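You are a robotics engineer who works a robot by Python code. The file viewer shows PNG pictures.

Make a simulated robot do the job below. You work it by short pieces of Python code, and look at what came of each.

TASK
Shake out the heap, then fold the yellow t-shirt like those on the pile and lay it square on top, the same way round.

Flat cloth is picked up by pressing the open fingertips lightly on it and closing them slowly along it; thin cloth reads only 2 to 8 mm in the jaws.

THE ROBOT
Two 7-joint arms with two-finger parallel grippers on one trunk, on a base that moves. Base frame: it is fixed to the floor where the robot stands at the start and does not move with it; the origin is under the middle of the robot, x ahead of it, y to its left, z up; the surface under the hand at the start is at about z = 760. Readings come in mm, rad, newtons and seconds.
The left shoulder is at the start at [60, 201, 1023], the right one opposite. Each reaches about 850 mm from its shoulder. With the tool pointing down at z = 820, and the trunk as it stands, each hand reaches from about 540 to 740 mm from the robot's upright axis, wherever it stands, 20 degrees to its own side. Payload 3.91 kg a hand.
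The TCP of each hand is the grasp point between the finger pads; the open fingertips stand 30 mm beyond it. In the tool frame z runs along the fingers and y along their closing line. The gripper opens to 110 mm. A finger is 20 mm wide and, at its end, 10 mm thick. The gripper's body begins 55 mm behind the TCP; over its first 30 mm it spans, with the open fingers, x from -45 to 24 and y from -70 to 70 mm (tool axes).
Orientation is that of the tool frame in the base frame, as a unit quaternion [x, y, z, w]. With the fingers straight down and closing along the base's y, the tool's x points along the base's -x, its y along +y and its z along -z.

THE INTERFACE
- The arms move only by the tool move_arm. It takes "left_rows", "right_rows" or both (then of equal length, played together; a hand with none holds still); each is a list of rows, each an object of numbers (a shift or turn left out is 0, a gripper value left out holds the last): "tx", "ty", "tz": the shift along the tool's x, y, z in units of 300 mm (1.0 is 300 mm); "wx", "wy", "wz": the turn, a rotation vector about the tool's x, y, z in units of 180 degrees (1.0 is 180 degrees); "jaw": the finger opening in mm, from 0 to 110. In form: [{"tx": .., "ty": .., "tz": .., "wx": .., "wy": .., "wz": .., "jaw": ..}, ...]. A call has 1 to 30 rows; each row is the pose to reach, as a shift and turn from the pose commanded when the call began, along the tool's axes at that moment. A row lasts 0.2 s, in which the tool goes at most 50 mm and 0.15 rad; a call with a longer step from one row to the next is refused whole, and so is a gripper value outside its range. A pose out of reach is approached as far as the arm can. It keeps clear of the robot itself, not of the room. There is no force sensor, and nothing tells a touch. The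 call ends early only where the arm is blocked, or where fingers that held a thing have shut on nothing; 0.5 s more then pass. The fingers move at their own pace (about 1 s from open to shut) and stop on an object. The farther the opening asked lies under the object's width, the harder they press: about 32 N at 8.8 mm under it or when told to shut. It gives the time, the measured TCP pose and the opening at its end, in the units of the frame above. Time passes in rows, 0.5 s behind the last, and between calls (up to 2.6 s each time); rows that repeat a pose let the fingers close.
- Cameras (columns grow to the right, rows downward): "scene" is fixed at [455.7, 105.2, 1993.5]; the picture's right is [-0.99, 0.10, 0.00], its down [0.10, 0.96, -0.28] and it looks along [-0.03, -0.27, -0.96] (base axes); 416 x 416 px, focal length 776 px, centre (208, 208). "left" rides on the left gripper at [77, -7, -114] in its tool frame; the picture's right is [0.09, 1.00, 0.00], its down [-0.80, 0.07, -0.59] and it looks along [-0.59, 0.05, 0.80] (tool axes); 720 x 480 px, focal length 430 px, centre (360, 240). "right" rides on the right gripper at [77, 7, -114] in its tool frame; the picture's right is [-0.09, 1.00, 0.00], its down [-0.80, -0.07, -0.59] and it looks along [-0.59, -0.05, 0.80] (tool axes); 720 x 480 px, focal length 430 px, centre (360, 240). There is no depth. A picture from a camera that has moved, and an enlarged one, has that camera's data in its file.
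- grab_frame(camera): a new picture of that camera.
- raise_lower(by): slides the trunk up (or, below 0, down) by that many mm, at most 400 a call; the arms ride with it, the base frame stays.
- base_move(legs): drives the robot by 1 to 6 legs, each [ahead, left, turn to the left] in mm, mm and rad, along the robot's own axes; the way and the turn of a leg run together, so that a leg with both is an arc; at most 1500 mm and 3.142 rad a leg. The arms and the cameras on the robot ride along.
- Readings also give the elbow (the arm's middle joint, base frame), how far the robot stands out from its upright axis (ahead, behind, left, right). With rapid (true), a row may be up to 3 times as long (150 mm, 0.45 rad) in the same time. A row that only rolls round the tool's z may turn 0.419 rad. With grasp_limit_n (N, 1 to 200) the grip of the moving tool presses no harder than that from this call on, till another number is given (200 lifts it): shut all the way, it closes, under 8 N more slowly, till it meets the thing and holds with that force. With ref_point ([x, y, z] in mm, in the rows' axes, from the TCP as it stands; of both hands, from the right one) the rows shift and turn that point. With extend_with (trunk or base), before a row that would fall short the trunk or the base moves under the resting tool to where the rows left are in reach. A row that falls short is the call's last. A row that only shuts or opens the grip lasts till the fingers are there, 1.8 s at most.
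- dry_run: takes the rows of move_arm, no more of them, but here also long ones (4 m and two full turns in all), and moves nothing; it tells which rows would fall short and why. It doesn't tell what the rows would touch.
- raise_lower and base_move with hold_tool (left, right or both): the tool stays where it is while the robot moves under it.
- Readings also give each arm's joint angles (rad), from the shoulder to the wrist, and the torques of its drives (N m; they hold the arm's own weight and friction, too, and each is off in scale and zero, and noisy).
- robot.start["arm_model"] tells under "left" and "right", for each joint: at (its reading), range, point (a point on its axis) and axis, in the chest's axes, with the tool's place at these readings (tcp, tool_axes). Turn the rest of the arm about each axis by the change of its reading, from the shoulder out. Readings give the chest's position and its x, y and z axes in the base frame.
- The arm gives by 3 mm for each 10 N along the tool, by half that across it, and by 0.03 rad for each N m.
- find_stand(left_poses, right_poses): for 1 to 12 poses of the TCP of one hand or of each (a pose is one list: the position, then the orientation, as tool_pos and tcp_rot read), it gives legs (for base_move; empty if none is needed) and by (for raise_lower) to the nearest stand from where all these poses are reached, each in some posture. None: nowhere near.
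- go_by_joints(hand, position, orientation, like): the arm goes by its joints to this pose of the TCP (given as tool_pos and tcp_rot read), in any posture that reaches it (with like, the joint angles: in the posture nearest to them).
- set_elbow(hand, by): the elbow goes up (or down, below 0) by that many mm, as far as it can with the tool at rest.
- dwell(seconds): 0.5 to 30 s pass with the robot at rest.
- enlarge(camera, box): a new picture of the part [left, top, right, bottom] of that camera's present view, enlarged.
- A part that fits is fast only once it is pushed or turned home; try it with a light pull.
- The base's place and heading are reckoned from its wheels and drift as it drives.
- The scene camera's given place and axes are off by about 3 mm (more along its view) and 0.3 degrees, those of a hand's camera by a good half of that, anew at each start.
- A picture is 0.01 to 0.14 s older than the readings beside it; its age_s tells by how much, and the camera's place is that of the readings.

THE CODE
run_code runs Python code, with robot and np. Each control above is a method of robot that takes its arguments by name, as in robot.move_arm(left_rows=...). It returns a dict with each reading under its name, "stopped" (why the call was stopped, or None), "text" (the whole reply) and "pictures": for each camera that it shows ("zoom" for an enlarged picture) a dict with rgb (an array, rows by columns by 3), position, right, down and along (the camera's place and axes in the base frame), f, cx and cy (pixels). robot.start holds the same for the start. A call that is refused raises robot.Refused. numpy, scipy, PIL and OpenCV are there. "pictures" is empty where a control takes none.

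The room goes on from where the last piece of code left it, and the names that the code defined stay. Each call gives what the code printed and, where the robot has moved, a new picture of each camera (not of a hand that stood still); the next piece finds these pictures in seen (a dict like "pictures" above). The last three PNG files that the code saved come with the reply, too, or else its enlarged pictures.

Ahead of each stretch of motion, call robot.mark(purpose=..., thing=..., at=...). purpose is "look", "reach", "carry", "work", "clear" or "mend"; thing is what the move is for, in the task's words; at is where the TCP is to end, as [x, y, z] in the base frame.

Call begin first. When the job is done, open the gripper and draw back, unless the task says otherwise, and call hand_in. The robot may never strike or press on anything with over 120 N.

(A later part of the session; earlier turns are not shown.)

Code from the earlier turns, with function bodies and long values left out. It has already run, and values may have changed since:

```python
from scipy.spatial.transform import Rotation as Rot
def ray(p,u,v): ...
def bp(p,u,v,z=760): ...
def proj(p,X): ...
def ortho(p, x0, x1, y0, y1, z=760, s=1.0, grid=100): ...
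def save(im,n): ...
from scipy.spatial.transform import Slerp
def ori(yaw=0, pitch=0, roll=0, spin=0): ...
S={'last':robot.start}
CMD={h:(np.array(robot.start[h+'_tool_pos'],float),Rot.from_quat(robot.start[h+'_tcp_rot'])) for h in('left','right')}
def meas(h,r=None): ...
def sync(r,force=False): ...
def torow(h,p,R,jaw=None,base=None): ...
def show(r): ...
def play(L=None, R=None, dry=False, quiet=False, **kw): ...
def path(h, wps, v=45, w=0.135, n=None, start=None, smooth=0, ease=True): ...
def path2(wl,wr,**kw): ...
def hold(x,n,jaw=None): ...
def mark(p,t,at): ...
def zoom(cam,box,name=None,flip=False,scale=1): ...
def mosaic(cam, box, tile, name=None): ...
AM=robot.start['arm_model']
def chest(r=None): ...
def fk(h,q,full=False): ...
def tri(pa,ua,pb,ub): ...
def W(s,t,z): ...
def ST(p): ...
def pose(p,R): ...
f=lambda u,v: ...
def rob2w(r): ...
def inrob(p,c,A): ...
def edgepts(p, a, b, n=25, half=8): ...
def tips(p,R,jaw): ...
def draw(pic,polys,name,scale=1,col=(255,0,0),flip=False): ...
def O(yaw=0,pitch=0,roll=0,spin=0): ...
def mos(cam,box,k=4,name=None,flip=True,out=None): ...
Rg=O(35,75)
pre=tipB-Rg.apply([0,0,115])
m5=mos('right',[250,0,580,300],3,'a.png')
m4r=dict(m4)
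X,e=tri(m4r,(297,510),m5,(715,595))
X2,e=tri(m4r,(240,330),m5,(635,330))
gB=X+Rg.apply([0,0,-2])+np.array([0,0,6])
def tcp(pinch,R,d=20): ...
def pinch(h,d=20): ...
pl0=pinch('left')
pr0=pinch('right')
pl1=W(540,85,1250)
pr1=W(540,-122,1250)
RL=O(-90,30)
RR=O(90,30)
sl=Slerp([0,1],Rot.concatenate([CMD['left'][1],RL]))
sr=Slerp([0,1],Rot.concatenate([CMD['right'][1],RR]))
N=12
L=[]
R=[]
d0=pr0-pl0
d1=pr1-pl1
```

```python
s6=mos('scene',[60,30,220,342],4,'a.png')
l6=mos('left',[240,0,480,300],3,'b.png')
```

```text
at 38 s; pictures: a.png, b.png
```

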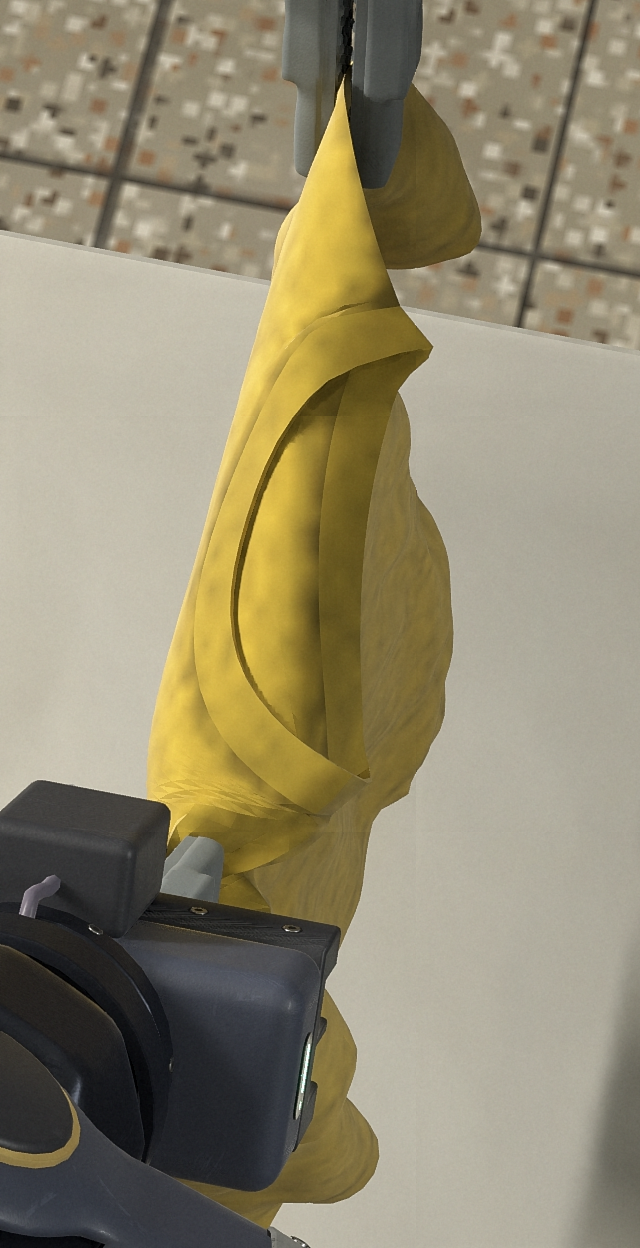

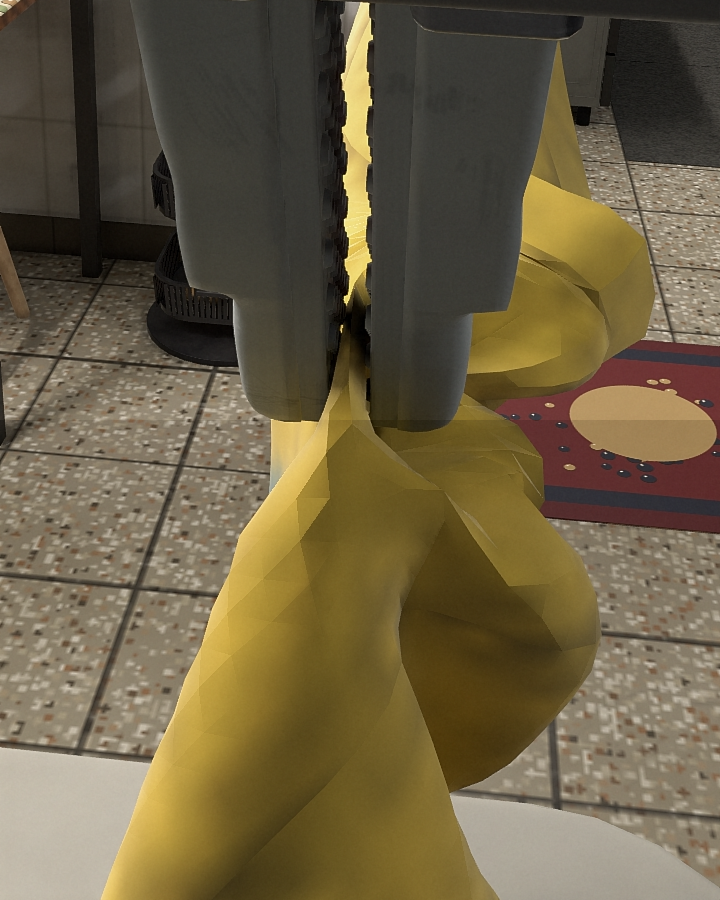

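```python
def laypath(pts,tl,tr,RL,RR,v=45):
    wl=[(tcp(W(s,tl,z),RL),RL,0) for s,z in pts]; wr=[(tcp(W(s,tr,z),RR),RR,0) for s,z in pts]
    return path2(wl,wr,v=v,smooth=60)
L,R=laypath([(320,1200),(330,1050),(450,900),(720,785)],85,-122,O(-90,30),O(90,30))
print(len(L)); play(L,R,dry=True)
from scipy.optimize import least_squares
def ik(h,p,R,q0,r=None,wq=0.02,qpref=None):
    c,A=chest(r); pc=A.T@(np.asarray(p)-c); Rc=A.T@R.as_matrix()
    rg=np.array(AM[h]['range']); qp=np.array(q0 if qpref is None else qpref,float)
    def res(q):
        t,Rt=fk(h,q); return np.r_[(t-pc)/100,Rot.from_matrix(Rt@Rc.T).as_rotvec()*2,wq*(q-qp)]
    s=least_squares(res,np.clip(q0,rg[:,0]+.011,rg[:,1]-.011),bounds=(rg[:,0]+.01,rg[:,1]-.01))
    t,Rt,pts,_=fk(h,s.x,True)
    return s.x.round(2),round(np.linalg.norm(t-pc),1),round(np.degrees(Rot.from_matrix(Rt@Rc.T).magnitude()),1),ST(A@pts[3]+c)
q=np.array(S['last']['right_joint angles'])
qn=np.array([0.1,0.43,-0.39,0.857,0,1.8,-2.0])
print(ik('right',*CMD['right'],qn))
for x in R[::3]+[R[-1]]:
    o=ik('right',x[0],x[1],q); q=o[0]; print(ST(x[0]),o)
```

```text
21
right hand would fall short: row 16, 17, 18, 19, 20, 21 (row 16: joint 1 at its end (1 is at the shoulder); short by 24.0 mm and 0.0 rad; another posture of the arm reaches the last pose; with extend_with the robot looks for a place from which the rows are in reach)
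(array([-0.4 ,  0.4 , -0.18,  0.87,  0.25,  1.82, -1.26]), np.float64(0.0), np.float64(0.0), array([ 251.8, -276.3, 1332.9]))
[ 516.9 -132.  1262.1] (array([ 2.14, -0.56,  1.79,  1.01,  0.77,  1.94, -1.58]), np.float64(0.0), np.float64(0.0), array([ 225.9, -175.3, 1343.8]))
[ 390.9 -132.  1233.4] (array([ 1.45, -0.63,  1.07,  1.53,  0.76,  1.93, -1.78]), np.float64(0.0), np.float64(0.0), array([ 105.5, -126.1, 1346.9]))
[ 324.2 -132.  1160.6] (array([ 1.22, -0.78,  0.83,  1.93,  0.72,  1.84, -1.97]), np.float64(0.0), np.float64(0.0), array([  47.2,  -91.4, 1324.8]))
[ 354.2 -132.  1040.5] (array([ 1.46, -0.74,  1.13,  2.19,  0.82,  1.47, -2.2 ]), np.float64(0.0), np.float64(0.0), array([ 102.3,  -92.3, 1334.9]))
[ 434.6 -132.   941. ] (array([ 2.03, -0.92,  1.62,  2.11,  1.13,  1.35, -2.48]), np.float64(0.0), np.float64(0.0), array([ 246.5,  -61.6, 1297.7]))
[ 543.6 -132.   877.4] (array([ 2.24, -1.42,  1.57,  1.82,  1.54,  1.61, -2.47]), np.float64(12.7), np.float64(3.7), array([ 335.6,   10.8, 1158.8]))
[ 662.5 -132.   826.8] (array([ 2.24, -1.46,  1.7 ,  1.63,  1.6 ,  1.24, -2.3 ]), np.float64(62.6), np.float64(17.4), array([ 336.4,   15.5, 1149.2]))
[ 720.  -132.   802.3] (array([ 2.24, -1.46,  1.77,  1.57,  1.6 ,  1.05, -2.24]), np.float64(94.1), np.float64(24.0), array([ 336.4,   15.5, 1149.2]))
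at 38 s; pictures: scene
```

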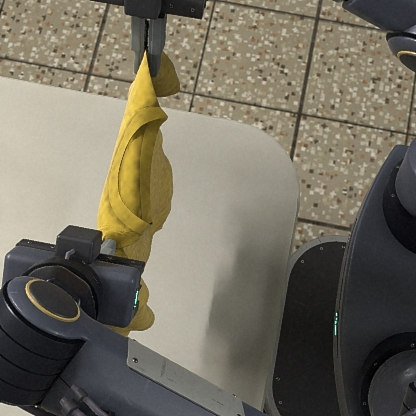

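```python
RRp=O(15,25,0,90); prp=tcp(W(570,-70,1220),RRp)
o=ik('right',prp,RRp,[-0.1,0.4,-0.3,1.0,0,1.5,-1.5]); print(o)
RLv=O(-75,64); plv=W(500,200,1000)
pl,Rl=CMD['left']
L=[(pl,Rl,30)]+path('left',[(pl+W(0,60,25),Rl,60),(W(515,200,1150),O(-80,50),70),(plv,RLv,70)],smooth=60)
play(L=L,dry=True)
print(ik('left',plv,RLv,S['last']['left_joint angles']))
mark('reach','the yellow t-shirt, left shoulder tip',plv)
r=play(L=L)
mark('work','shake out the yellow t-shirt',prp)
r=robot.go_by_joints(hand='right',position=[float(v) for v in prp],orientation=[float(v) for v in RRp.as_quat()],like=[float(v) for v in o[0]])
CMD['right']=(prp,RRp); sync(r); show(r)
```

```text
(array([-0.7 ,  0.36, -0.11,  1.15, -0.38,  1.4 , -1.28]), np.float64(0.0), np.float64(0.0), array([ 221.8, -254.5, 1346.2]))
every row is in reach
(array([ 0.59,  0.35,  0.17,  1.87,  0.8 ,  1.16, -2.21]), np.float64(0.0), np.float64(0.0), array([ 221.6,  353.5, 1298.5]))
t 41.0 stopped None
  left [536.9, 48.6, 999.5] [0.609, 0.591, -0.38, 0.367] open 70.5 q [0.651, 0.353, 0.243, 1.873, 0.771, 1.152, -2.196] elb [311.0, 280.0, 1297.0]
  right [478.0, -279.5, 1268.6] [-0.579, 0.774, 0.152, 0.208] open 2.8 q [2.253, -0.607, 1.84, 0.881, 0.833, 1.984, -1.56] elb [189.0, -239.0, 1335.0]
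  base [56.4, -37.4, -0.283] chest [60.5, -38.2, 1022.7]
Traceback (most recent call last):
  File "code27", line 12, in <module>
    r=robot.go_by_joints(hand='right',position=[float(v) for v in prp],orientation=[float(v) for v in RRp.as_quat()],like=[float(v) for v in o[0]])
Refused: it found no way there; nothing moved
at 41 s; pictures: scene, left
```

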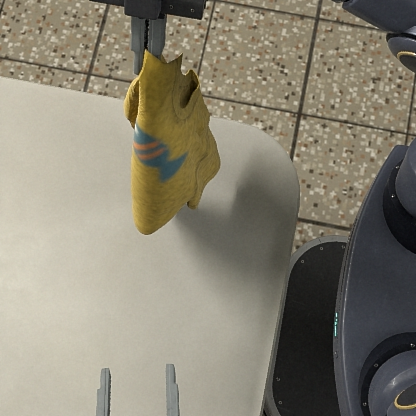

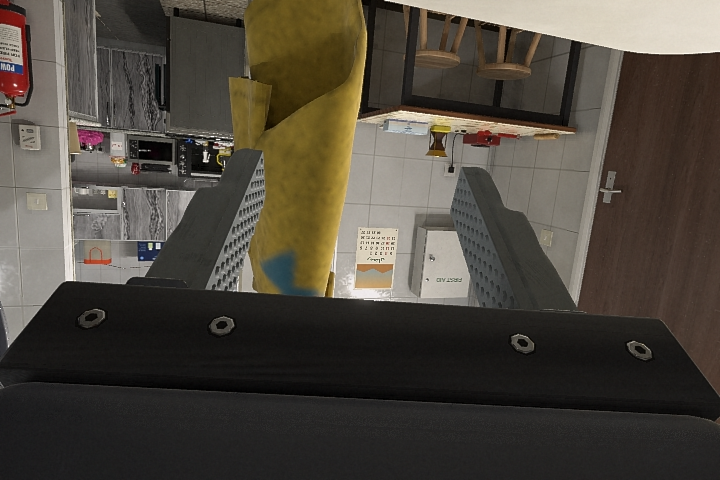

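```python
s7=mos('scene',[110,30,240,240],4,'a.png')
l7=mos('left',[200,0,380,300],3,'b.png')
qa=np.array(S['last']['right_joint angles'])
def wfk(h,q):
    c,A=chest(); t,Rt=fk(h,q); return A@t+c,Rot.from_matrix(A@Rt)
def dev(h,qa,qb):
    P=np.array([wfk(h,qa+(qb-qa)*u)[0] for u in np.linspace(0,1,15)]); a,b=P[0],P[-1]
    d=b-a; u=np.clip((P-a)@d/max(d@d,1e-6),0,1)
    return np.linalg.norm(P-(a+u[:,None]*d),axis=1).max(),min(a[2],b[2])-P[:,2].min(),np.linalg.norm(np.diff(P,axis=0),axis=1).sum(),P
RRp=O(20,30); prp=tcp(W(560,-60,1240),RRp)
qb=ik('right',prp,RRp,[-0.3,0.4,-0.3,1.0,0,1.5,-0.3])[0]; print(qb,dev('right',qa,qb)[:3])
from scipy.optimize import minimize
def cost(q):
    a=dev('right',qa,q);b=dev('right',q,qb)
    Rm=wfk('right',q)[1]
    return a[2]+b[2]+a[0]+b[0]+3*max(0,1225-min(a[3][:,2].min(),b[3][:,2].min()))+150*((Rm*CMD['right'][1].inv()).magnitude()**2+(Rm*RRp.inv()).magnitude()**2)
s=minimize(cost,(qa+qb)/2,method='Powell',options=dict(maxfev=1500))
qm=s.x; print(qm.round(2),s.fun); 
for a in(dev('right',qa,qm),dev('right',qm,qb)): print(a[:3],[ST(p).tolist() for p in a[3][::3]])
```

```text
[-0.8   0.31 -0.19  1.19 -0.35  1.33  0.22] (np.float64(184.85173091111014), np.float64(0.0), np.float64(498.90508833222384))
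[ 1.67 -0.07  1.98  1.35  0.06  1.24 -0.68] 364.4041219433198
(np.float64(4.775984657312877), np.float64(0.0), np.float64(39.05627258138207)) [[536.3, -128.9, 1270.2], [528.0, -137.0, 1279.9], [521.7, -145.0, 1284.4], [518.1, -150.4, 1285.2], [517.2, -150.4, 1284.4]]
(np.float64(26.827335814039024), np.float64(4.159744505486515), np.float64(167.6066489181332)) [[517.4, -146.4, 1284.2], [514.5, -163.9, 1302.5], [529.1, -163.1, 1293.1], [547.9, -135.9, 1269.8], [555.4, -91.3, 1253.8]]
at 44 s; pictures: a.png, b.png
```

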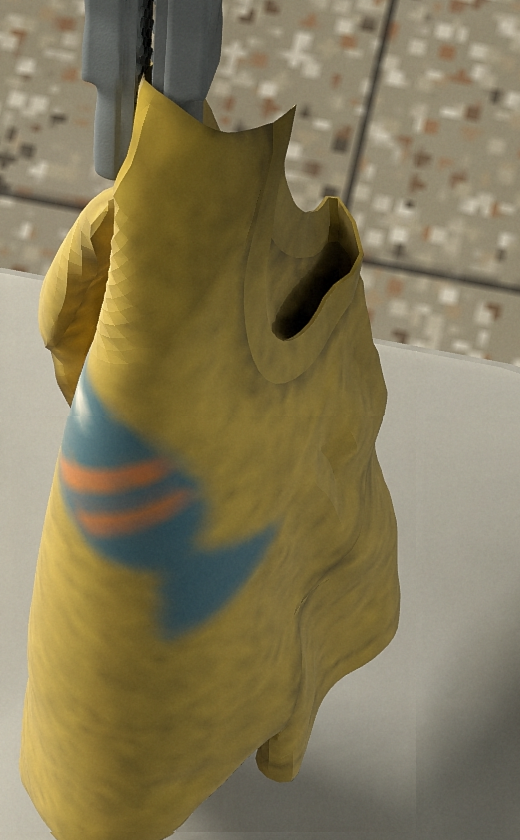

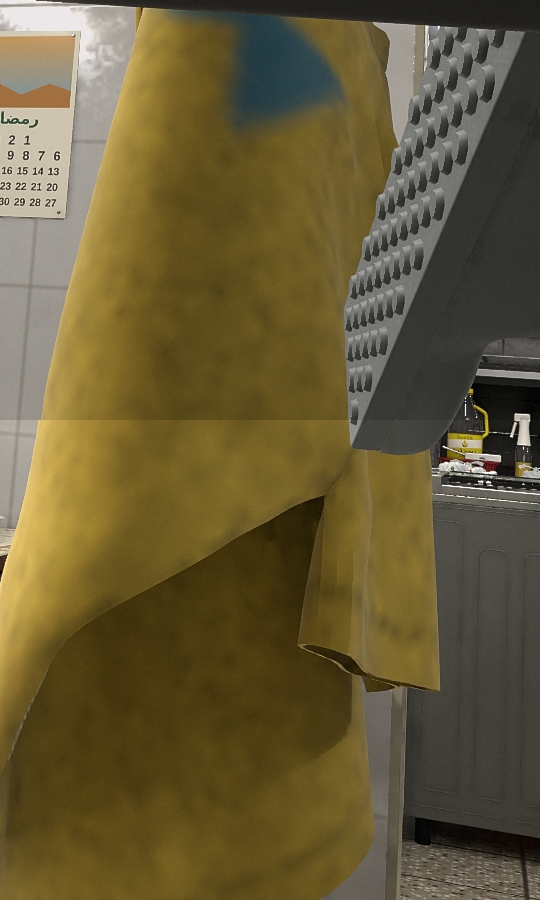

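```python
RRp=O(0,28); prp=tcp(W(575,-85,1240),RRp)
qb=ik('right',prp,RRp,[-0.3,0.4,-0.3,1.0,0,1.5,0.3])[0]; print(qb,dev('right',qa,qb)[:3])
s=minimize(cost,qm,method='Powell',options=dict(maxfev=1200)); qm=s.x; print(qm.round(2))
for a in(dev('right',qa,qm),dev('right',qm,qb)): print(np.round(a[:3]),[ST(p).tolist() for p in a[3][::3]])
def gbj(h,p,R,q):
    r=robot.go_by_joints(hand=h,position=[float(v) for v in p],orientation=[float(v) for v in R.as_quat()],like=[float(v) for v in q])
    CMD[h]=(np.array(p,float),R); sync(r); show(r); return r
P7=dict(R=CMD['right'],s=s7,l=l7)
mark('work','shake out the yellow t-shirt',prp)
pm,Rm=wfk('right',qm)
r=gbj('right',pm,Rm,qm)
r=gbj('right',prp,RRp,qb)
```

```text
[-0.81  0.38 -0.23  1.1  -0.47  1.44  0.53] (np.float64(195.34662286361663), np.float64(0.0), np.float64(530.5808672794249))
[ 1.69 -0.07  1.98  1.38  0.07  1.19 -0.56]
[ 6.  0. 38.] [[536.3, -128.9, 1270.2], [531.0, -138.9, 1277.3], [527.4, -148.5, 1279.5], [526.0, -154.8, 1278.2], [526.6, -155.1, 1275.8]]
[ 41.  13. 192.] [[527.5, -151.0, 1274.7], [523.9, -179.2, 1297.1], [541.7, -186.3, 1284.6], [565.1, -162.1, 1257.3], [574.7, -117.6, 1244.4]]
t 46.0 stopped None
  left [536.7, 48.6, 999.5] [0.609, 0.591, -0.381, 0.367] open 70.5 q [0.653, 0.354, 0.243, 1.871, 0.771, 1.154, -2.196] elb [312.0, 280.0, 1297.0]
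  right [462.6, -296.6, 1274.8] [-0.222, 0.908, 0.072, 0.348] open 2.8 q [1.606, -0.096, 1.866, 1.372, 0.113, 1.194, -0.586] elb [37.0, -330.0, 1350.0]
  base [56.4, -37.4, -0.283] chest [60.1, -38.4, 1023.1]
Traceback (most recent call last):
  File "code29", line 13, in <module>
    r=gbj('right',prp,RRp,qb)
  File "code29", line 7, in gbj
    r=robot.go_by_joints(hand=h,position=[float(v) for v in p],orientation=[float(v) for v in R.as_quat()],like=[float(v) for v in q])
Refused: it found no way there; nothing moved
at 46 s; pictures: scene, right
```

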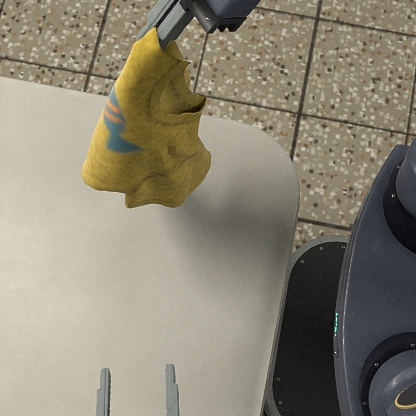

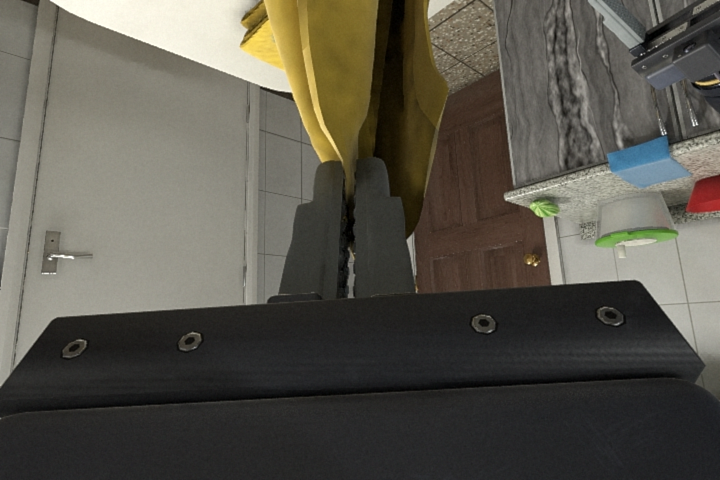

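```python
qa=np.array(S['last']['right_joint angles'])
cands=[]
for q1 in(1.2,0.8,0.4,0,-0.4,-0.8):
    o=ik('right',prp,RRp,[q1,0.4,q1+0.5,1.1,0,1.4,0],qpref=[q1,0.4,q1+0.5,1.1,0,1.4,0],wq=np.array([.5,.002,.002,.002,.002,.002,.002]))
    print(o,np.round(dev('right',qa,o[0])[:3])); cands.append(o[0])
print(robot.dry_run(right_rows=[torow('right',*x) for x in path('right',[(prp,RRp,0)])])['text'])
```

```text
(array([ 0.16,  0.7 ,  1.57,  1.22, -1.35,  1.83,  0.91]), np.float64(12.8), np.float64(3.6), array([ 344.8, -338.5, 1254.6])) [ 43.   0. 171.]
(array([ 0.11,  0.73,  1.57,  1.18, -1.39,  1.88,  0.91]), np.float64(8.3), np.float64(2.3), array([ 352.2, -328.5, 1252.5])) [ 46.   0. 183.]
(array([ 0.07,  0.75,  1.57,  1.14, -1.42,  1.92,  0.9 ]), np.float64(3.9), np.float64(1.1), array([ 358.4, -318.5, 1250.8])) [ 49.   0. 192.]
(array([-0.  ,  0.61,  1.28,  1.1 , -1.21,  1.79,  0.85]), np.float64(0.0), np.float64(0.0), array([ 323.8, -313. , 1283.2])) [ 45.   0. 180.]
(array([-0.4 ,  0.39,  0.42,  1.1 , -0.73,  1.53,  0.67]), np.float64(0.0), np.float64(0.0), array([ 248. , -278.5, 1334.2])) [ 38.   0. 168.]
(array([-0.8 ,  0.38, -0.21,  1.1 , -0.47,  1.44,  0.54]), np.float64(0.0), np.float64(0.0), array([ 215.4, -242.7, 1349.4])) [ 41.  11. 191.]
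every row is in reach
at 49 s; pictures: scene
```

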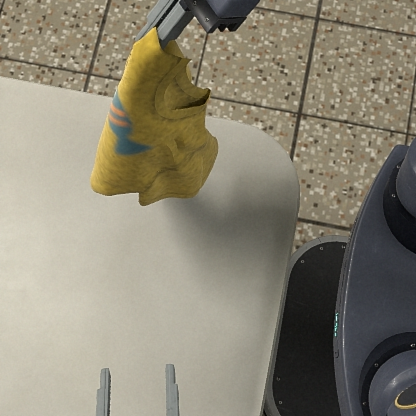

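```python
for q in(cands[4],cands[3]):
    try:
        r=gbj('right',prp,RRp,q); break
    except robot.Refused as e: print('refused',q,e)
```

```text
refused [-0.4   0.39  0.42  1.1  -0.73  1.53  0.67] it found no way there; nothing moved
t 53.3 stopped None
  left [536.7, 48.7, 999.9] [0.609, 0.591, -0.381, 0.367] open 70.5 q [0.653, 0.351, 0.243, 1.873, 0.773, 1.154, -2.196] elb [311.0, 280.0, 1297.0]
  right [518.1, -243.1, 1257.9] [0.139, 0.961, -0.036, 0.238] open 2.8 q [-0.037, 0.576, 1.182, 1.096, -1.147, 1.761, 0.827] elb [210.0, -388.0, 1291.0]
  base [56.4, -37.4, -0.283] chest [60.6, -38.3, 1022.6]
at 53 s; pictures: scene, right
```

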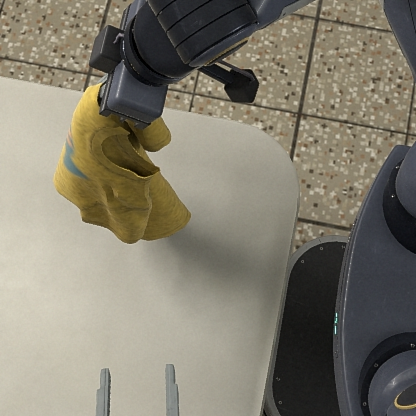

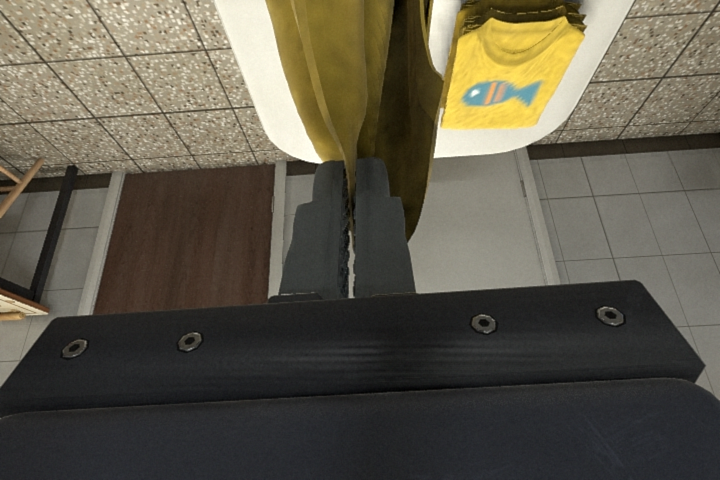

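```python
s8=mos('scene',[40,70,200,260],4,'a.png')
l8=mos('left',[260,0,470,300],3,'b.png')
```

```text
at 55 s; pictures: a.png, b.png
```

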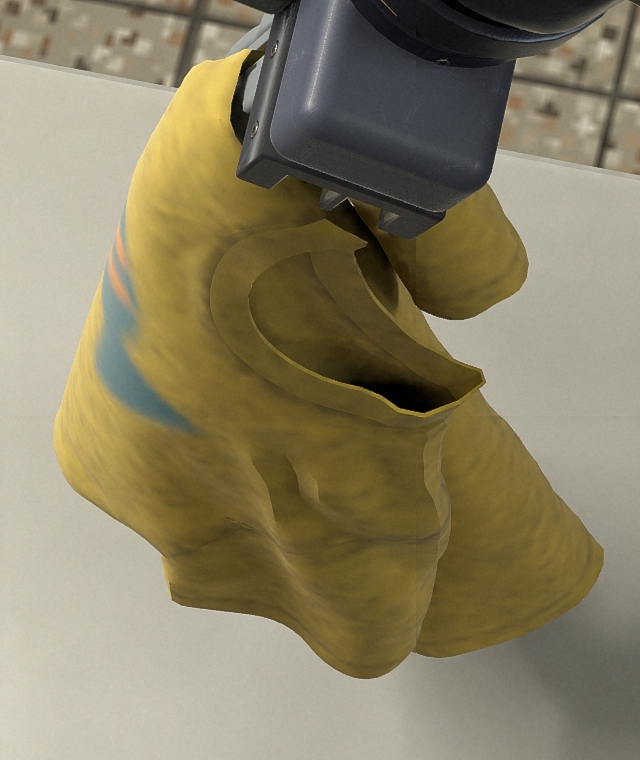

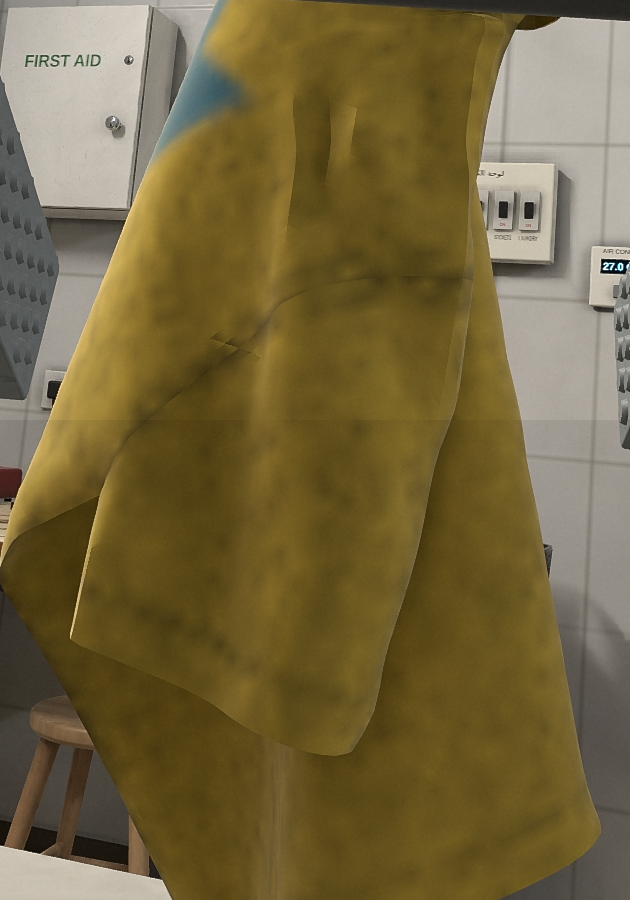

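```python
T8={}
for k,a,b in[('tip',(445,540),(472,280)),('mid',(300,532),(330,283)),('crease',(240,522),(228,345)),('cuffpit',(172,600),(72,637)),('cuff',(370,678),(345,755)),('tail',(200,432),(245,97)),('hemc',(603,555),(600,835))]:
    X,e=tri(s8,a,l8,b); T8[k]=X; print(k,ST(X),e)
pv=pinch('right'); print(ST(pv))
```

```text
tip [ 531.7  -32.6 1022.3] 1.0
mid [ 576.1  -28.2 1019.3] 7.4
crease [603.8 -32.1 999. ] 0.1
cuffpit [638.8 -21.8 911.9] 0.7
cuff [558.7 -12.3 895. ] 12.1
tail [ 607.6  -37.3 1077.1] 1.3
hemc [492.6 -80.  867.8] 0.2
[ 575.  -85. 1240.]
at 55 s; pictures: none, as the robot has not moved
```

```python
Rz=Rot.from_euler('z',-50,degrees=True)
pr2=pv+Rz.apply(CMD['right'][0]-pv); RR2=Rz*CMD['right'][1]
tipA=pv+Rz.apply(T8['tip']-pv); print(ST(tipA))
RgA=O(-50,75); preA=tipA-RgA.apply([0,0,105])
L,R=path2([(preA,RgA,56)],[(pr2,RR2,0)],v=30,w=0.09)
print(ik('right',pr2,RR2,S['last']['right_joint angles']),ik('left',preA,RgA,S['last']['left_joint angles']))
d=play(L,R,dry=True)
if 'every row' in d['text']:
    mark('reach','the yellow t-shirt, left shoulder tip',tipA)
    r=play(L,R)
```

```text
[ 587.3  -18.1 1022.3]
(array([-0.53,  0.67,  0.48,  0.78, -1.08,  2.  ,  1.45]), np.float64(0.0), np.float64(0.0), array([ 310.3, -208. , 1308.1])) (array([ 0.31,  0.24,  0.36,  2.25,  1.86,  0.6 , -2.68]), np.float64(0.0), np.float64(0.0), array([ 201.8,  319.8, 1322.4]))
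every row is in reach
t 58.0 stopped None
  left [517.6, -92.5, 1049.3] [0.437, 0.662, -0.335, 0.507] open 56.5 q [0.449, 0.248, 0.506, 2.25, 1.847, 0.571, -2.69] elb [286.0, 257.0, 1318.0]
  right [522.8, -237.4, 1258.0] [0.533, 0.811, -0.134, 0.201] open 2.8 q [-0.572, 0.667, 0.403, 0.77, -1.037, 1.986, 1.433] elb [232.0, -283.0, 1311.0]
  base [56.4, -37.4, -0.283] chest [60.5, -38.3, 1022.3]
at 58 s; pictures: scene, right, left
```

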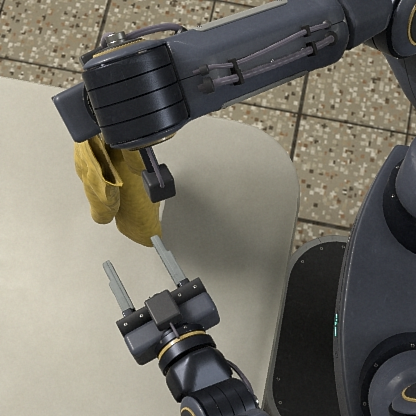

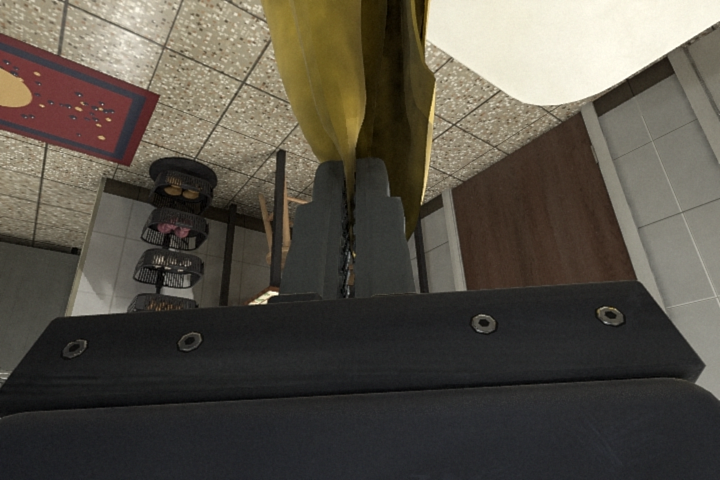

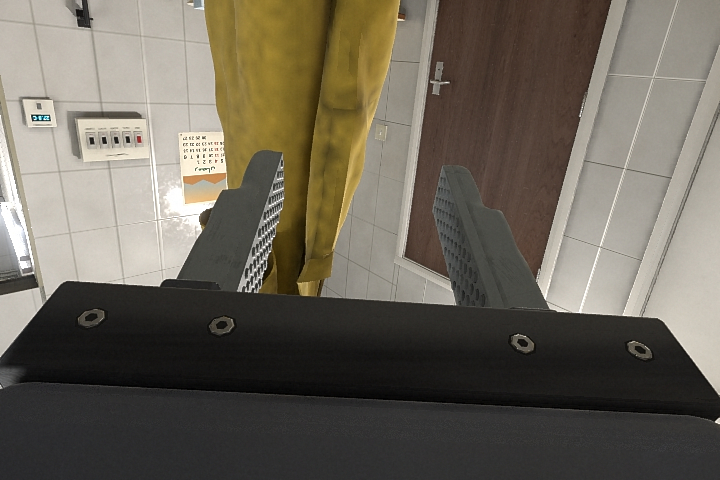

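```python
l9=mos('left',[240,0,480,300],3,'b.png')
s9=mos('scene',[60,130,180,260],4,'a.png')
print(proj(l9,tipA),proj(s9,tipA))
```

```text
[361.62221332 573.66183988] [189.8875539 311.4279966]
at 59 s; pictures: b.png, a.png
```

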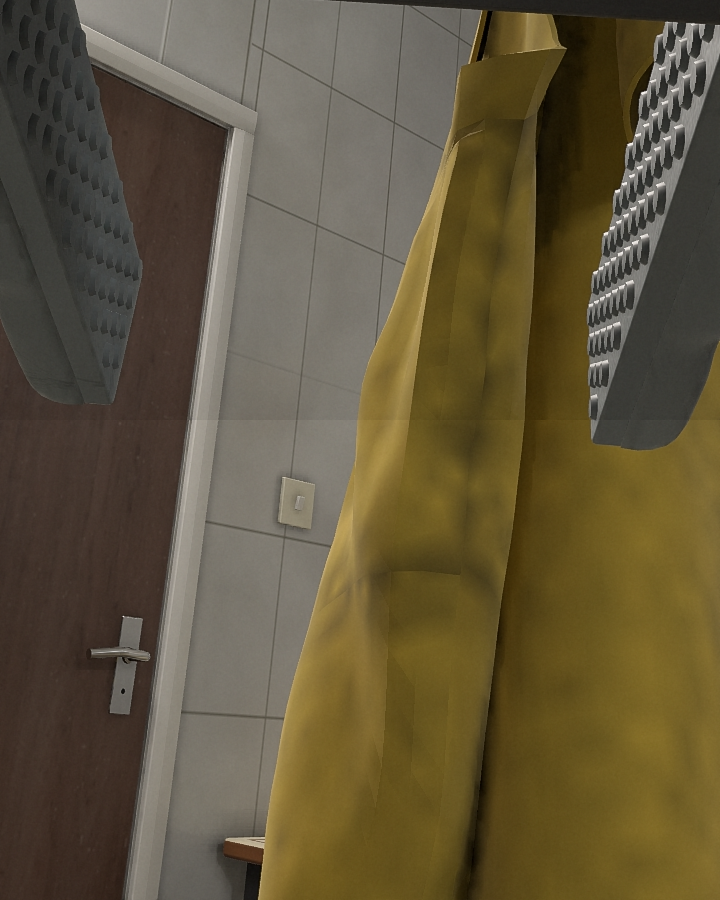

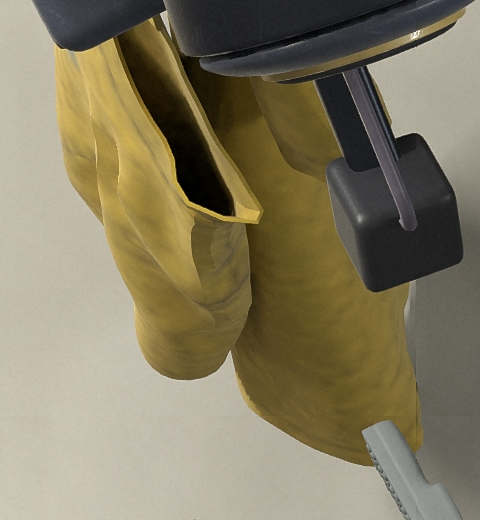

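```python
l9b=mos('left',[240,0,480,300],3,'b.png')
print(np.abs(l9b['rgb'].astype(int)-l9['rgb']).mean())
X,e=tri(s9,(240,312),l9,(450,573)); print(ST(X),e,RgA.inv().apply(X-preA))
gA=X+RgA.apply([0,2,-2])+np.array([0,0,6])
L=path('left',[(gA,RgA,54)],v=30); L+=hold(L[-1],1,0)
d=play(L,dry=True)
if 'every row' in d['text'] and e<6:
    mark('reach','the yellow t-shirt, left shoulder tip',gA)
    r=play(L)
```

```text
3.8573487654320986
[ 570.8  -21.  1023. ] 0.8 [  1.51061973 -14.46676142  96.65769809]
every row is in reach
t 61.6 stopped None
  left [541.6, -181.8, 1029.9] [0.437, 0.662, -0.335, 0.508] open 2.5 q [0.033, 0.487, 0.297, 2.094, 2.258, 0.52, -3.007] elb [355.0, 196.0, 1302.0]
  right [522.7, -237.7, 1258.1] [0.533, 0.811, -0.134, 0.201] open 2.8 q [-0.571, 0.665, 0.403, 0.773, -1.035, 1.984, 1.436] elb [232.0, -284.0, 1312.0]
  base [56.4, -37.4, -0.283] chest [60.7, -38.5, 1023.0]
at 62 s; pictures: scene, left, b.png
```

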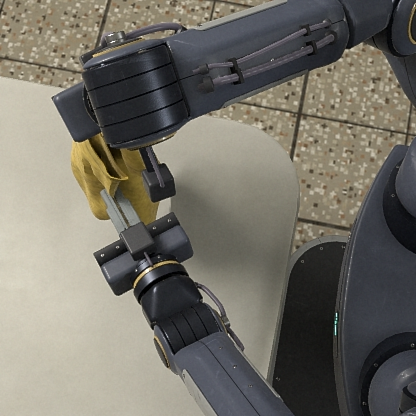

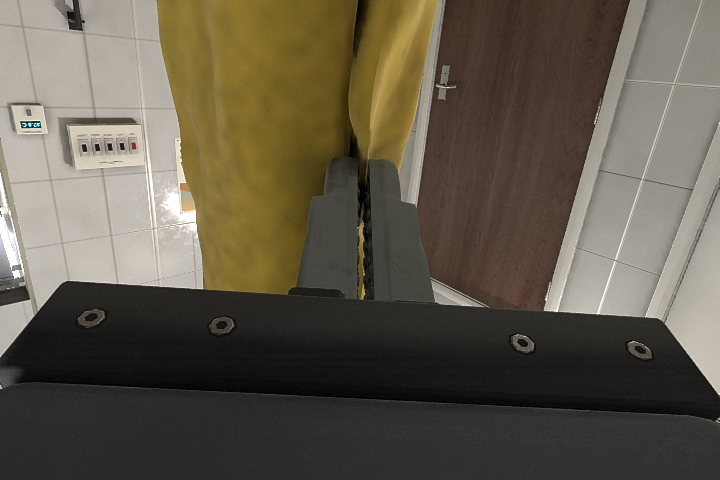

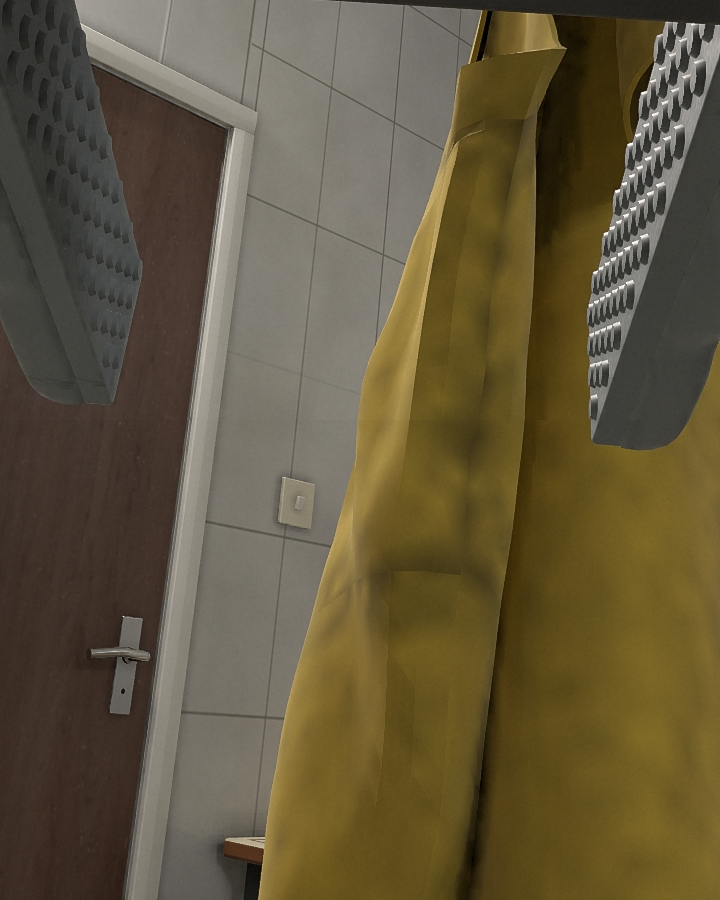

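```python
pl0=pinch('left'); pr0=pinch('right'); print(ST(pl0),ST(pr0),np.linalg.norm(pl0-pr0))
TC=-10
pl1=W(520,TC+119,1225); pr1=W(520,TC-119,1225)
RL=O(-90,28); RR=O(90,28)
sl=Slerp([0,1],Rot.concatenate([CMD['left'][1],RL])); sr=Slerp([0,1],Rot.concatenate([CMD['right'][1],RR]))
N=20; L=[];R=[]
d0=pl0-pr0; d1=pl1-pr1
for i in range(1,N+1):
    u=i/N; u=0.7*u+0.3*(3*u*u-2*u**3)
    a=pr0+(pr1-pr0)*u; d=d0+(d1-d0)*u; d=d/np.linalg.norm(d)*(np.linalg.norm(d0)*(1-u)+np.linalg.norm(d1)*u-18*np.sin(np.pi*u))
    R.append((tcp(a,sr(u)),sr(u),0)); L.append((tcp(a+d,sl(u)),sl(u),0))
d=play(L,R,dry=True)
if 'every row' in d['text']:
    mark('work','shake out the yellow t-shirt',L[-1][0])
    r=play(L,R)
```

```text
[ 583.5  -33.  1024.3] [ 575.  -85. 1240.] 222.004060390411
every row is in reach
t 67.4 stopped None
  left [531.9, -36.8, 1242.9] [0.778, 0.581, -0.193, 0.144] open 2.5 q [-0.185, 0.305, 0.134, 1.056, 0.093, 1.737, -1.244] elb [295.0, 199.0, 1332.0]
  right [458.7, -282.1, 1242.1] [-0.58, 0.778, 0.145, 0.194] open 3.0 q [0.209, 0.384, 0.822, 1.072, -0.164, 1.719, -1.035] elb [141.0, -410.0, 1309.0]
  base [56.4, -37.4, -0.283] chest [60.4, -38.9, 1023.1]
at 67 s; pictures: scene, right, left
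```

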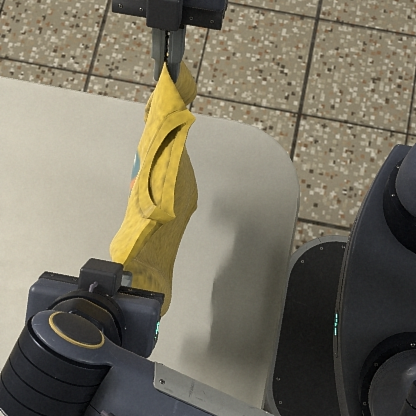

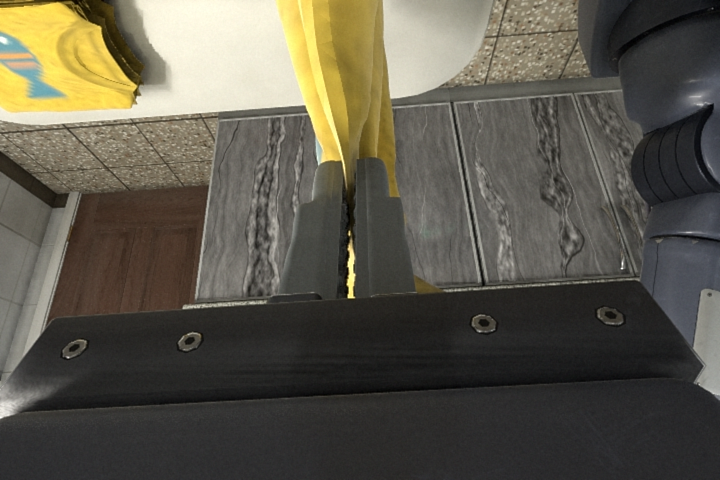

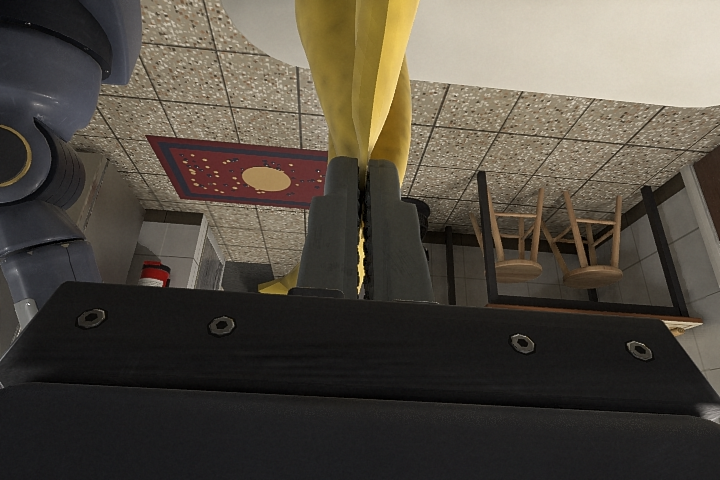

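```python
s10=mos('scene',[80,30,230,342],4,'a.png')
```

```text
at 68 s; pictures: a.png
```

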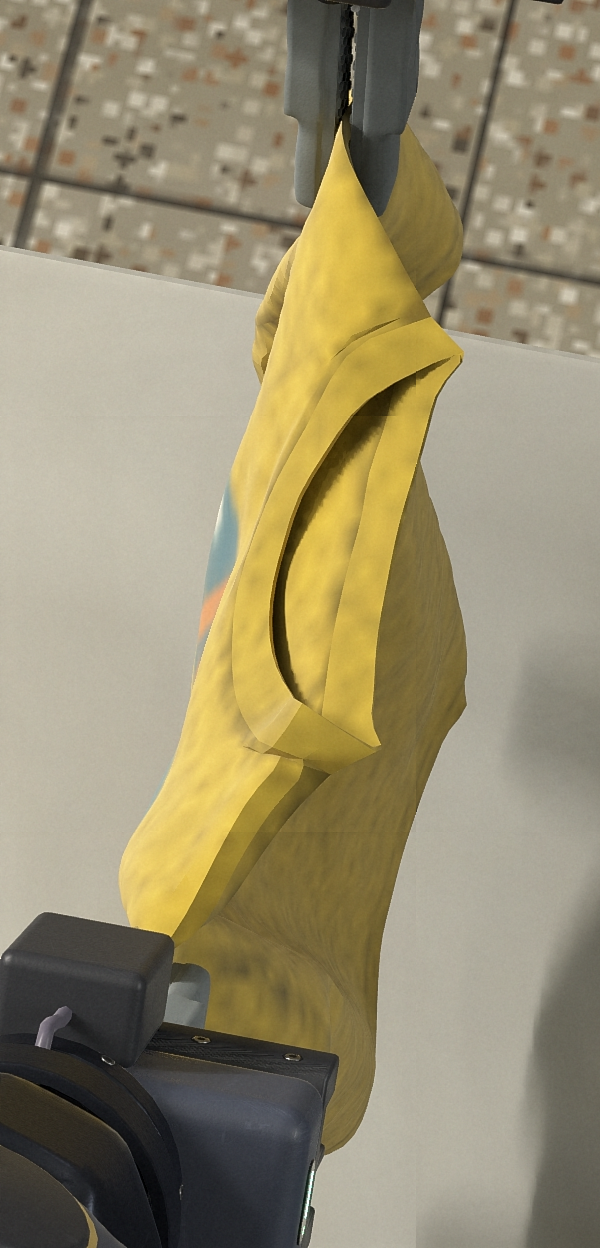

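```python
def both(s,z,pit,half=123,roll=28,tc=None,j=0):
    tc=TC if tc is None else tc
    RL=O(0,pit,-roll,-90); RR=O(0,pit,roll,90)
    return (tcp(W(s,tc+half,z),RL),RL,j),(tcp(W(s,tc-half,z),RR),RR,j)
def split(lst): return [x[0] for x in lst],[x[1] for x in lst]
shake=[both(530,1235,0,121),both(580,1265,8,122),both(500,1180,-8),both(580,1265,8),both(500,1180,-8),both(560,1250,5),both(520,1200,0),both(520,1200,0)]
Ls,Rs=split(shake)
def sim(h,rows,q=None,every=1):
    q=np.array(S['last'][h+'_joint angles'] if q is None else q)
    for i,x in enumerate(rows):
        o=ik(h,x[0],x[1],q); q=o[0]
        if i%every==0 or i==len(rows)-1: print(' ',ST(x[0]),o[0],o[1],o[3])
    return q
wl,wr=split([both(345,1155,-36),both(345,1030,-40),both(500,890,-28),both(680,790,-8)])
Ll=path('left',wl,v=38,smooth=50,start=Ls[-1][:2]); Rl_=path('right',wr,v=38,smooth=50,start=Rs[-1][:2],n=len(Ll))
print(len(Ll))
sim('left',Ls+Ll,every=2); sim('right',Rs+Rl_,every=2)
d=play(Ls+Ll,Rs+Rl_,dry=True)
```

```text
20
  [ 530.   120.4 1252.7] [-0.19  0.36  0.13  0.96  0.09  1.79 -1.24] 0.0 [ 241.4  271.5 1328.3]
  [ 502.5  122.4 1197.5] [-0.15  0.3   0.1   1.2   0.14  1.73 -1.26] 0.0 [ 225.1  280.  1331.4]
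  [ 502.5  122.4 1197.5] [-0.17  0.3   0.07  1.2   0.15  1.73 -1.26] 0.0 [ 224.7  278.4 1332.1]
  [ 520.   122.4 1217.7] [-0.2   0.29  0.07  1.15  0.12  1.67 -1.3 ] 0.0 [ 220.4  276.9 1333.8]
  [ 500.9  122.4 1212.1] [-0.19  0.27  0.07  1.2   0.14  1.7  -1.27] 0.0 [ 213.4  279.  1335.2]
  [ 431.6  122.4 1191.7] [-0.18  0.19  0.06  1.39  0.22  1.82 -1.17] 0.0 [ 187.9  286.6 1338.8]
  [ 372.2  122.4 1163.6] [-0.16  0.14  0.04  1.59  0.3   1.89 -1.1 ] 0.0 [ 172.4  290.9 1340. ]
  [ 355.9  122.4 1102.2] [-0.12  0.16  0.01  1.78  0.27  1.76 -1.19] 0.0 [ 179.3  291.7 1338.7]
  [ 373.4  122.4 1035.2] [-0.07  0.3  -0.02  1.84  0.24  1.6  -1.3 ] 0.0 [ 224.6  287.5 1329.1]
  [423.2 122.4 982.8] [-0.04  0.46 -0.03  1.75  0.21  1.46 -1.4 ] 0.0 [ 277.4  282.  1308.8]
  [478.5 122.4 932.9] [-0.01  0.64 -0.04  1.61  0.19  1.37 -1.47] 0.0 [ 328.2  275.5 1277.9]
  [538.3 122.4 889.2] [ 0.02  0.8  -0.04  1.44  0.18  1.3  -1.53] 0.0 [ 369.5  268.6 1241.7]
  [602.9 122.4 852.3] [ 0.04  0.96 -0.03  1.23  0.16  1.23 -1.59] 0.0 [ 402.4  261.9 1201.5]
  [667.9 122.4 815.7] [ 0.06  1.13 -0.02  0.98  0.16  1.2  -1.65] 0.0 [ 431.1  252.1 1151.9]
  [682.5 122.4 807.5] [ 0.07  1.17 -0.02  0.91  0.16  1.2  -1.66] 0.0 [ 437.   248.8 1139.1]
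  [ 530.  -140.4 1252.7] [ 0.17  0.43  0.81  0.98 -0.2   1.77 -1.03] 0.0 [ 268.2 -346.5 1304.3]
  [ 502.5 -142.4 1197.5] [ 0.26  0.37  0.75  1.22 -0.07  1.69 -1.05] 0.0 [ 246.9 -356.8 1309.2]
  [ 502.5 -142.4 1197.5] [ 0.21  0.35  0.68  1.22 -0.04  1.69 -1.07] 0.0 [ 243.8 -351.3 1313. ]
  [ 520.  -142.4 1217.7] [ 0.17  0.33  0.65  1.17 -0.08  1.64 -1.13] 0.0 [ 238.9 -346.6 1317. ]
  [ 500.9 -142.4 1212.1] [ 0.19  0.31  0.65  1.22 -0.03  1.67 -1.1 ] 0.0 [ 231.1 -347.8 1319.2]
  [ 431.6 -142.4 1191.7] [ 0.25  0.22  0.64  1.4   0.13  1.77 -1.02] 0.0 [ 202.3 -350.  1326.7]
  [ 372.2 -142.4 1163.6] [ 0.3   0.17  0.61  1.61  0.26  1.83 -0.98] 0.0 [ 183.7 -349.8 1330.7]
  [ 355.9 -142.4 1102.2] [ 0.34  0.19  0.58  1.8   0.24  1.7  -1.06] 0.0 [ 189.8 -353.4 1328. ]
  [ 373.4 -142.4 1035.2] [ 0.35  0.34  0.54  1.86  0.16  1.54 -1.11] 0.0 [ 235.5 -364.9 1309.7]
  [ 423.2 -142.4  982.8] [ 0.33  0.51  0.5   1.77  0.05  1.41 -1.16] 0.0 [ 286.7 -370.6 1281.7]
  [ 478.5 -142.4  932.9] [ 0.31  0.69  0.45  1.63 -0.05  1.32 -1.21] 0.0 [ 334.4 -369.1 1246.7]
  [ 538.3 -142.4  889.2] [ 0.28  0.85  0.42  1.45 -0.12  1.26 -1.27] 0.0 [ 372.9 -361.6 1209.7]
  [ 602.9 -142.4  852.3] [ 0.26  0.99  0.4   1.25 -0.18  1.21 -1.34] 0.0 [ 403.9 -349.  1171.9]
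  [ 667.9 -142.4  815.7] [ 0.23  1.16  0.39  1.   -0.23  1.18 -1.43] 0.0 [ 431.2 -330.5 1126.9]
  [ 682.5 -142.4  807.5] [ 0.22  1.2   0.39  0.94 -0.24  1.18 -1.45] 0.0 [ 436.8 -325.3 1115.1]
every row is in reach
at 68 s; pictures: scene
```

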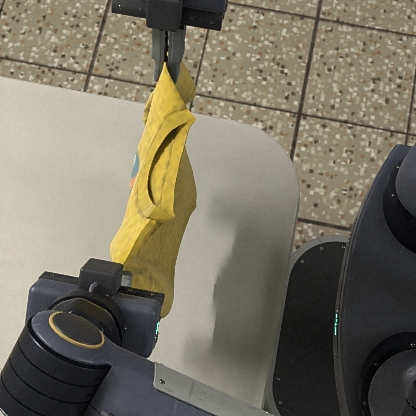

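```python
mark('work','shake out the yellow t-shirt',Ls[-1][0])
r=play(Ls,Rs,rapid=True)
```

```text
t 71.6 stopped None
  left [533.3, -32.8, 1217.8] [0.78, 0.578, -0.194, 0.144] open 2.5 q [-0.134, 0.288, 0.157, 1.154, 0.087, 1.669, -1.286] elb [292.0, 206.0, 1332.0]
  right [457.4, -285.6, 1217.2] [-0.58, 0.778, 0.144, 0.194] open 3.0 q [0.288, 0.368, 0.852, 1.173, -0.157, 1.646, -1.066] elb [132.0, -416.0, 1307.0]
  base [56.4, -37.4, -0.283] chest [60.3, -38.9, 1022.9]
at 72 s; pictures: scene, right, left
```

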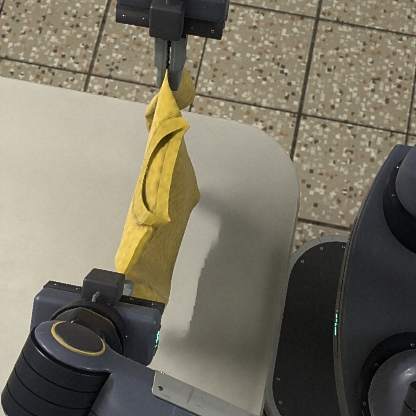

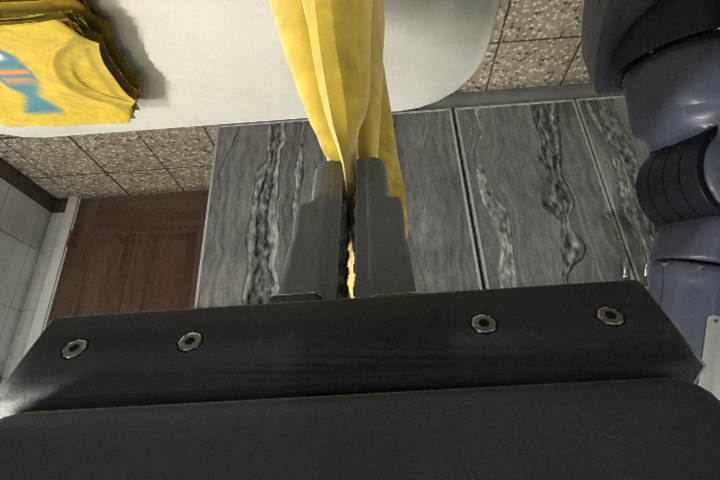

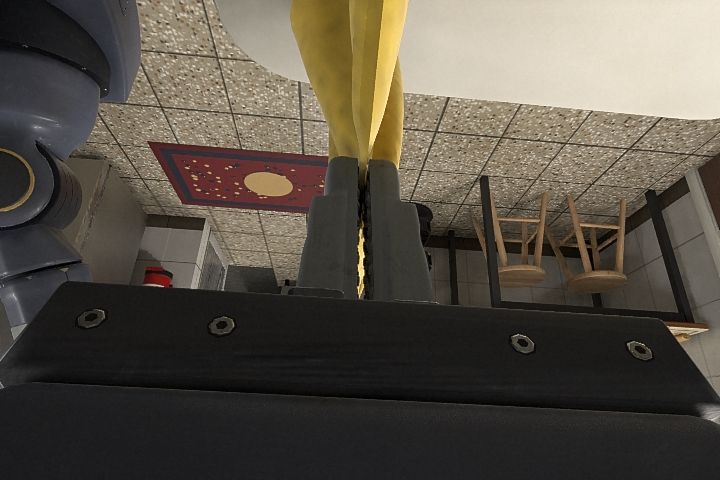

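```python
wl,wr=split([both(335,1160,-36,125),both(338,1040,-40,125)])
L,R=path2(wl,wr,v=32,smooth=30)
mark('work','lay the yellow t-shirt flat',L[-1][0])
r=play(L,R)
```

```text
t 74.4 stopped None
  left [370.1, 18.2, 1053.5] [0.683, 0.611, -0.38, -0.13] open 2.5 q [-0.003, 0.211, 0.079, 1.895, 0.239, 1.637, -1.257] elb [273.0, 226.9, 1334.0]
  right [293.2, -238.6, 1053.3] [-0.478, 0.781, 0.402, -0.016] open 2.8 q [0.545, 0.286, 0.777, 1.908, 0.162, 1.567, -1.049] elb [93.0, -423.0, 1312.0]
  base [56.4, -37.3, -0.283] chest [59.9, -38.8, 1023.5]
at 74 s; pictures: scene, right, left
```

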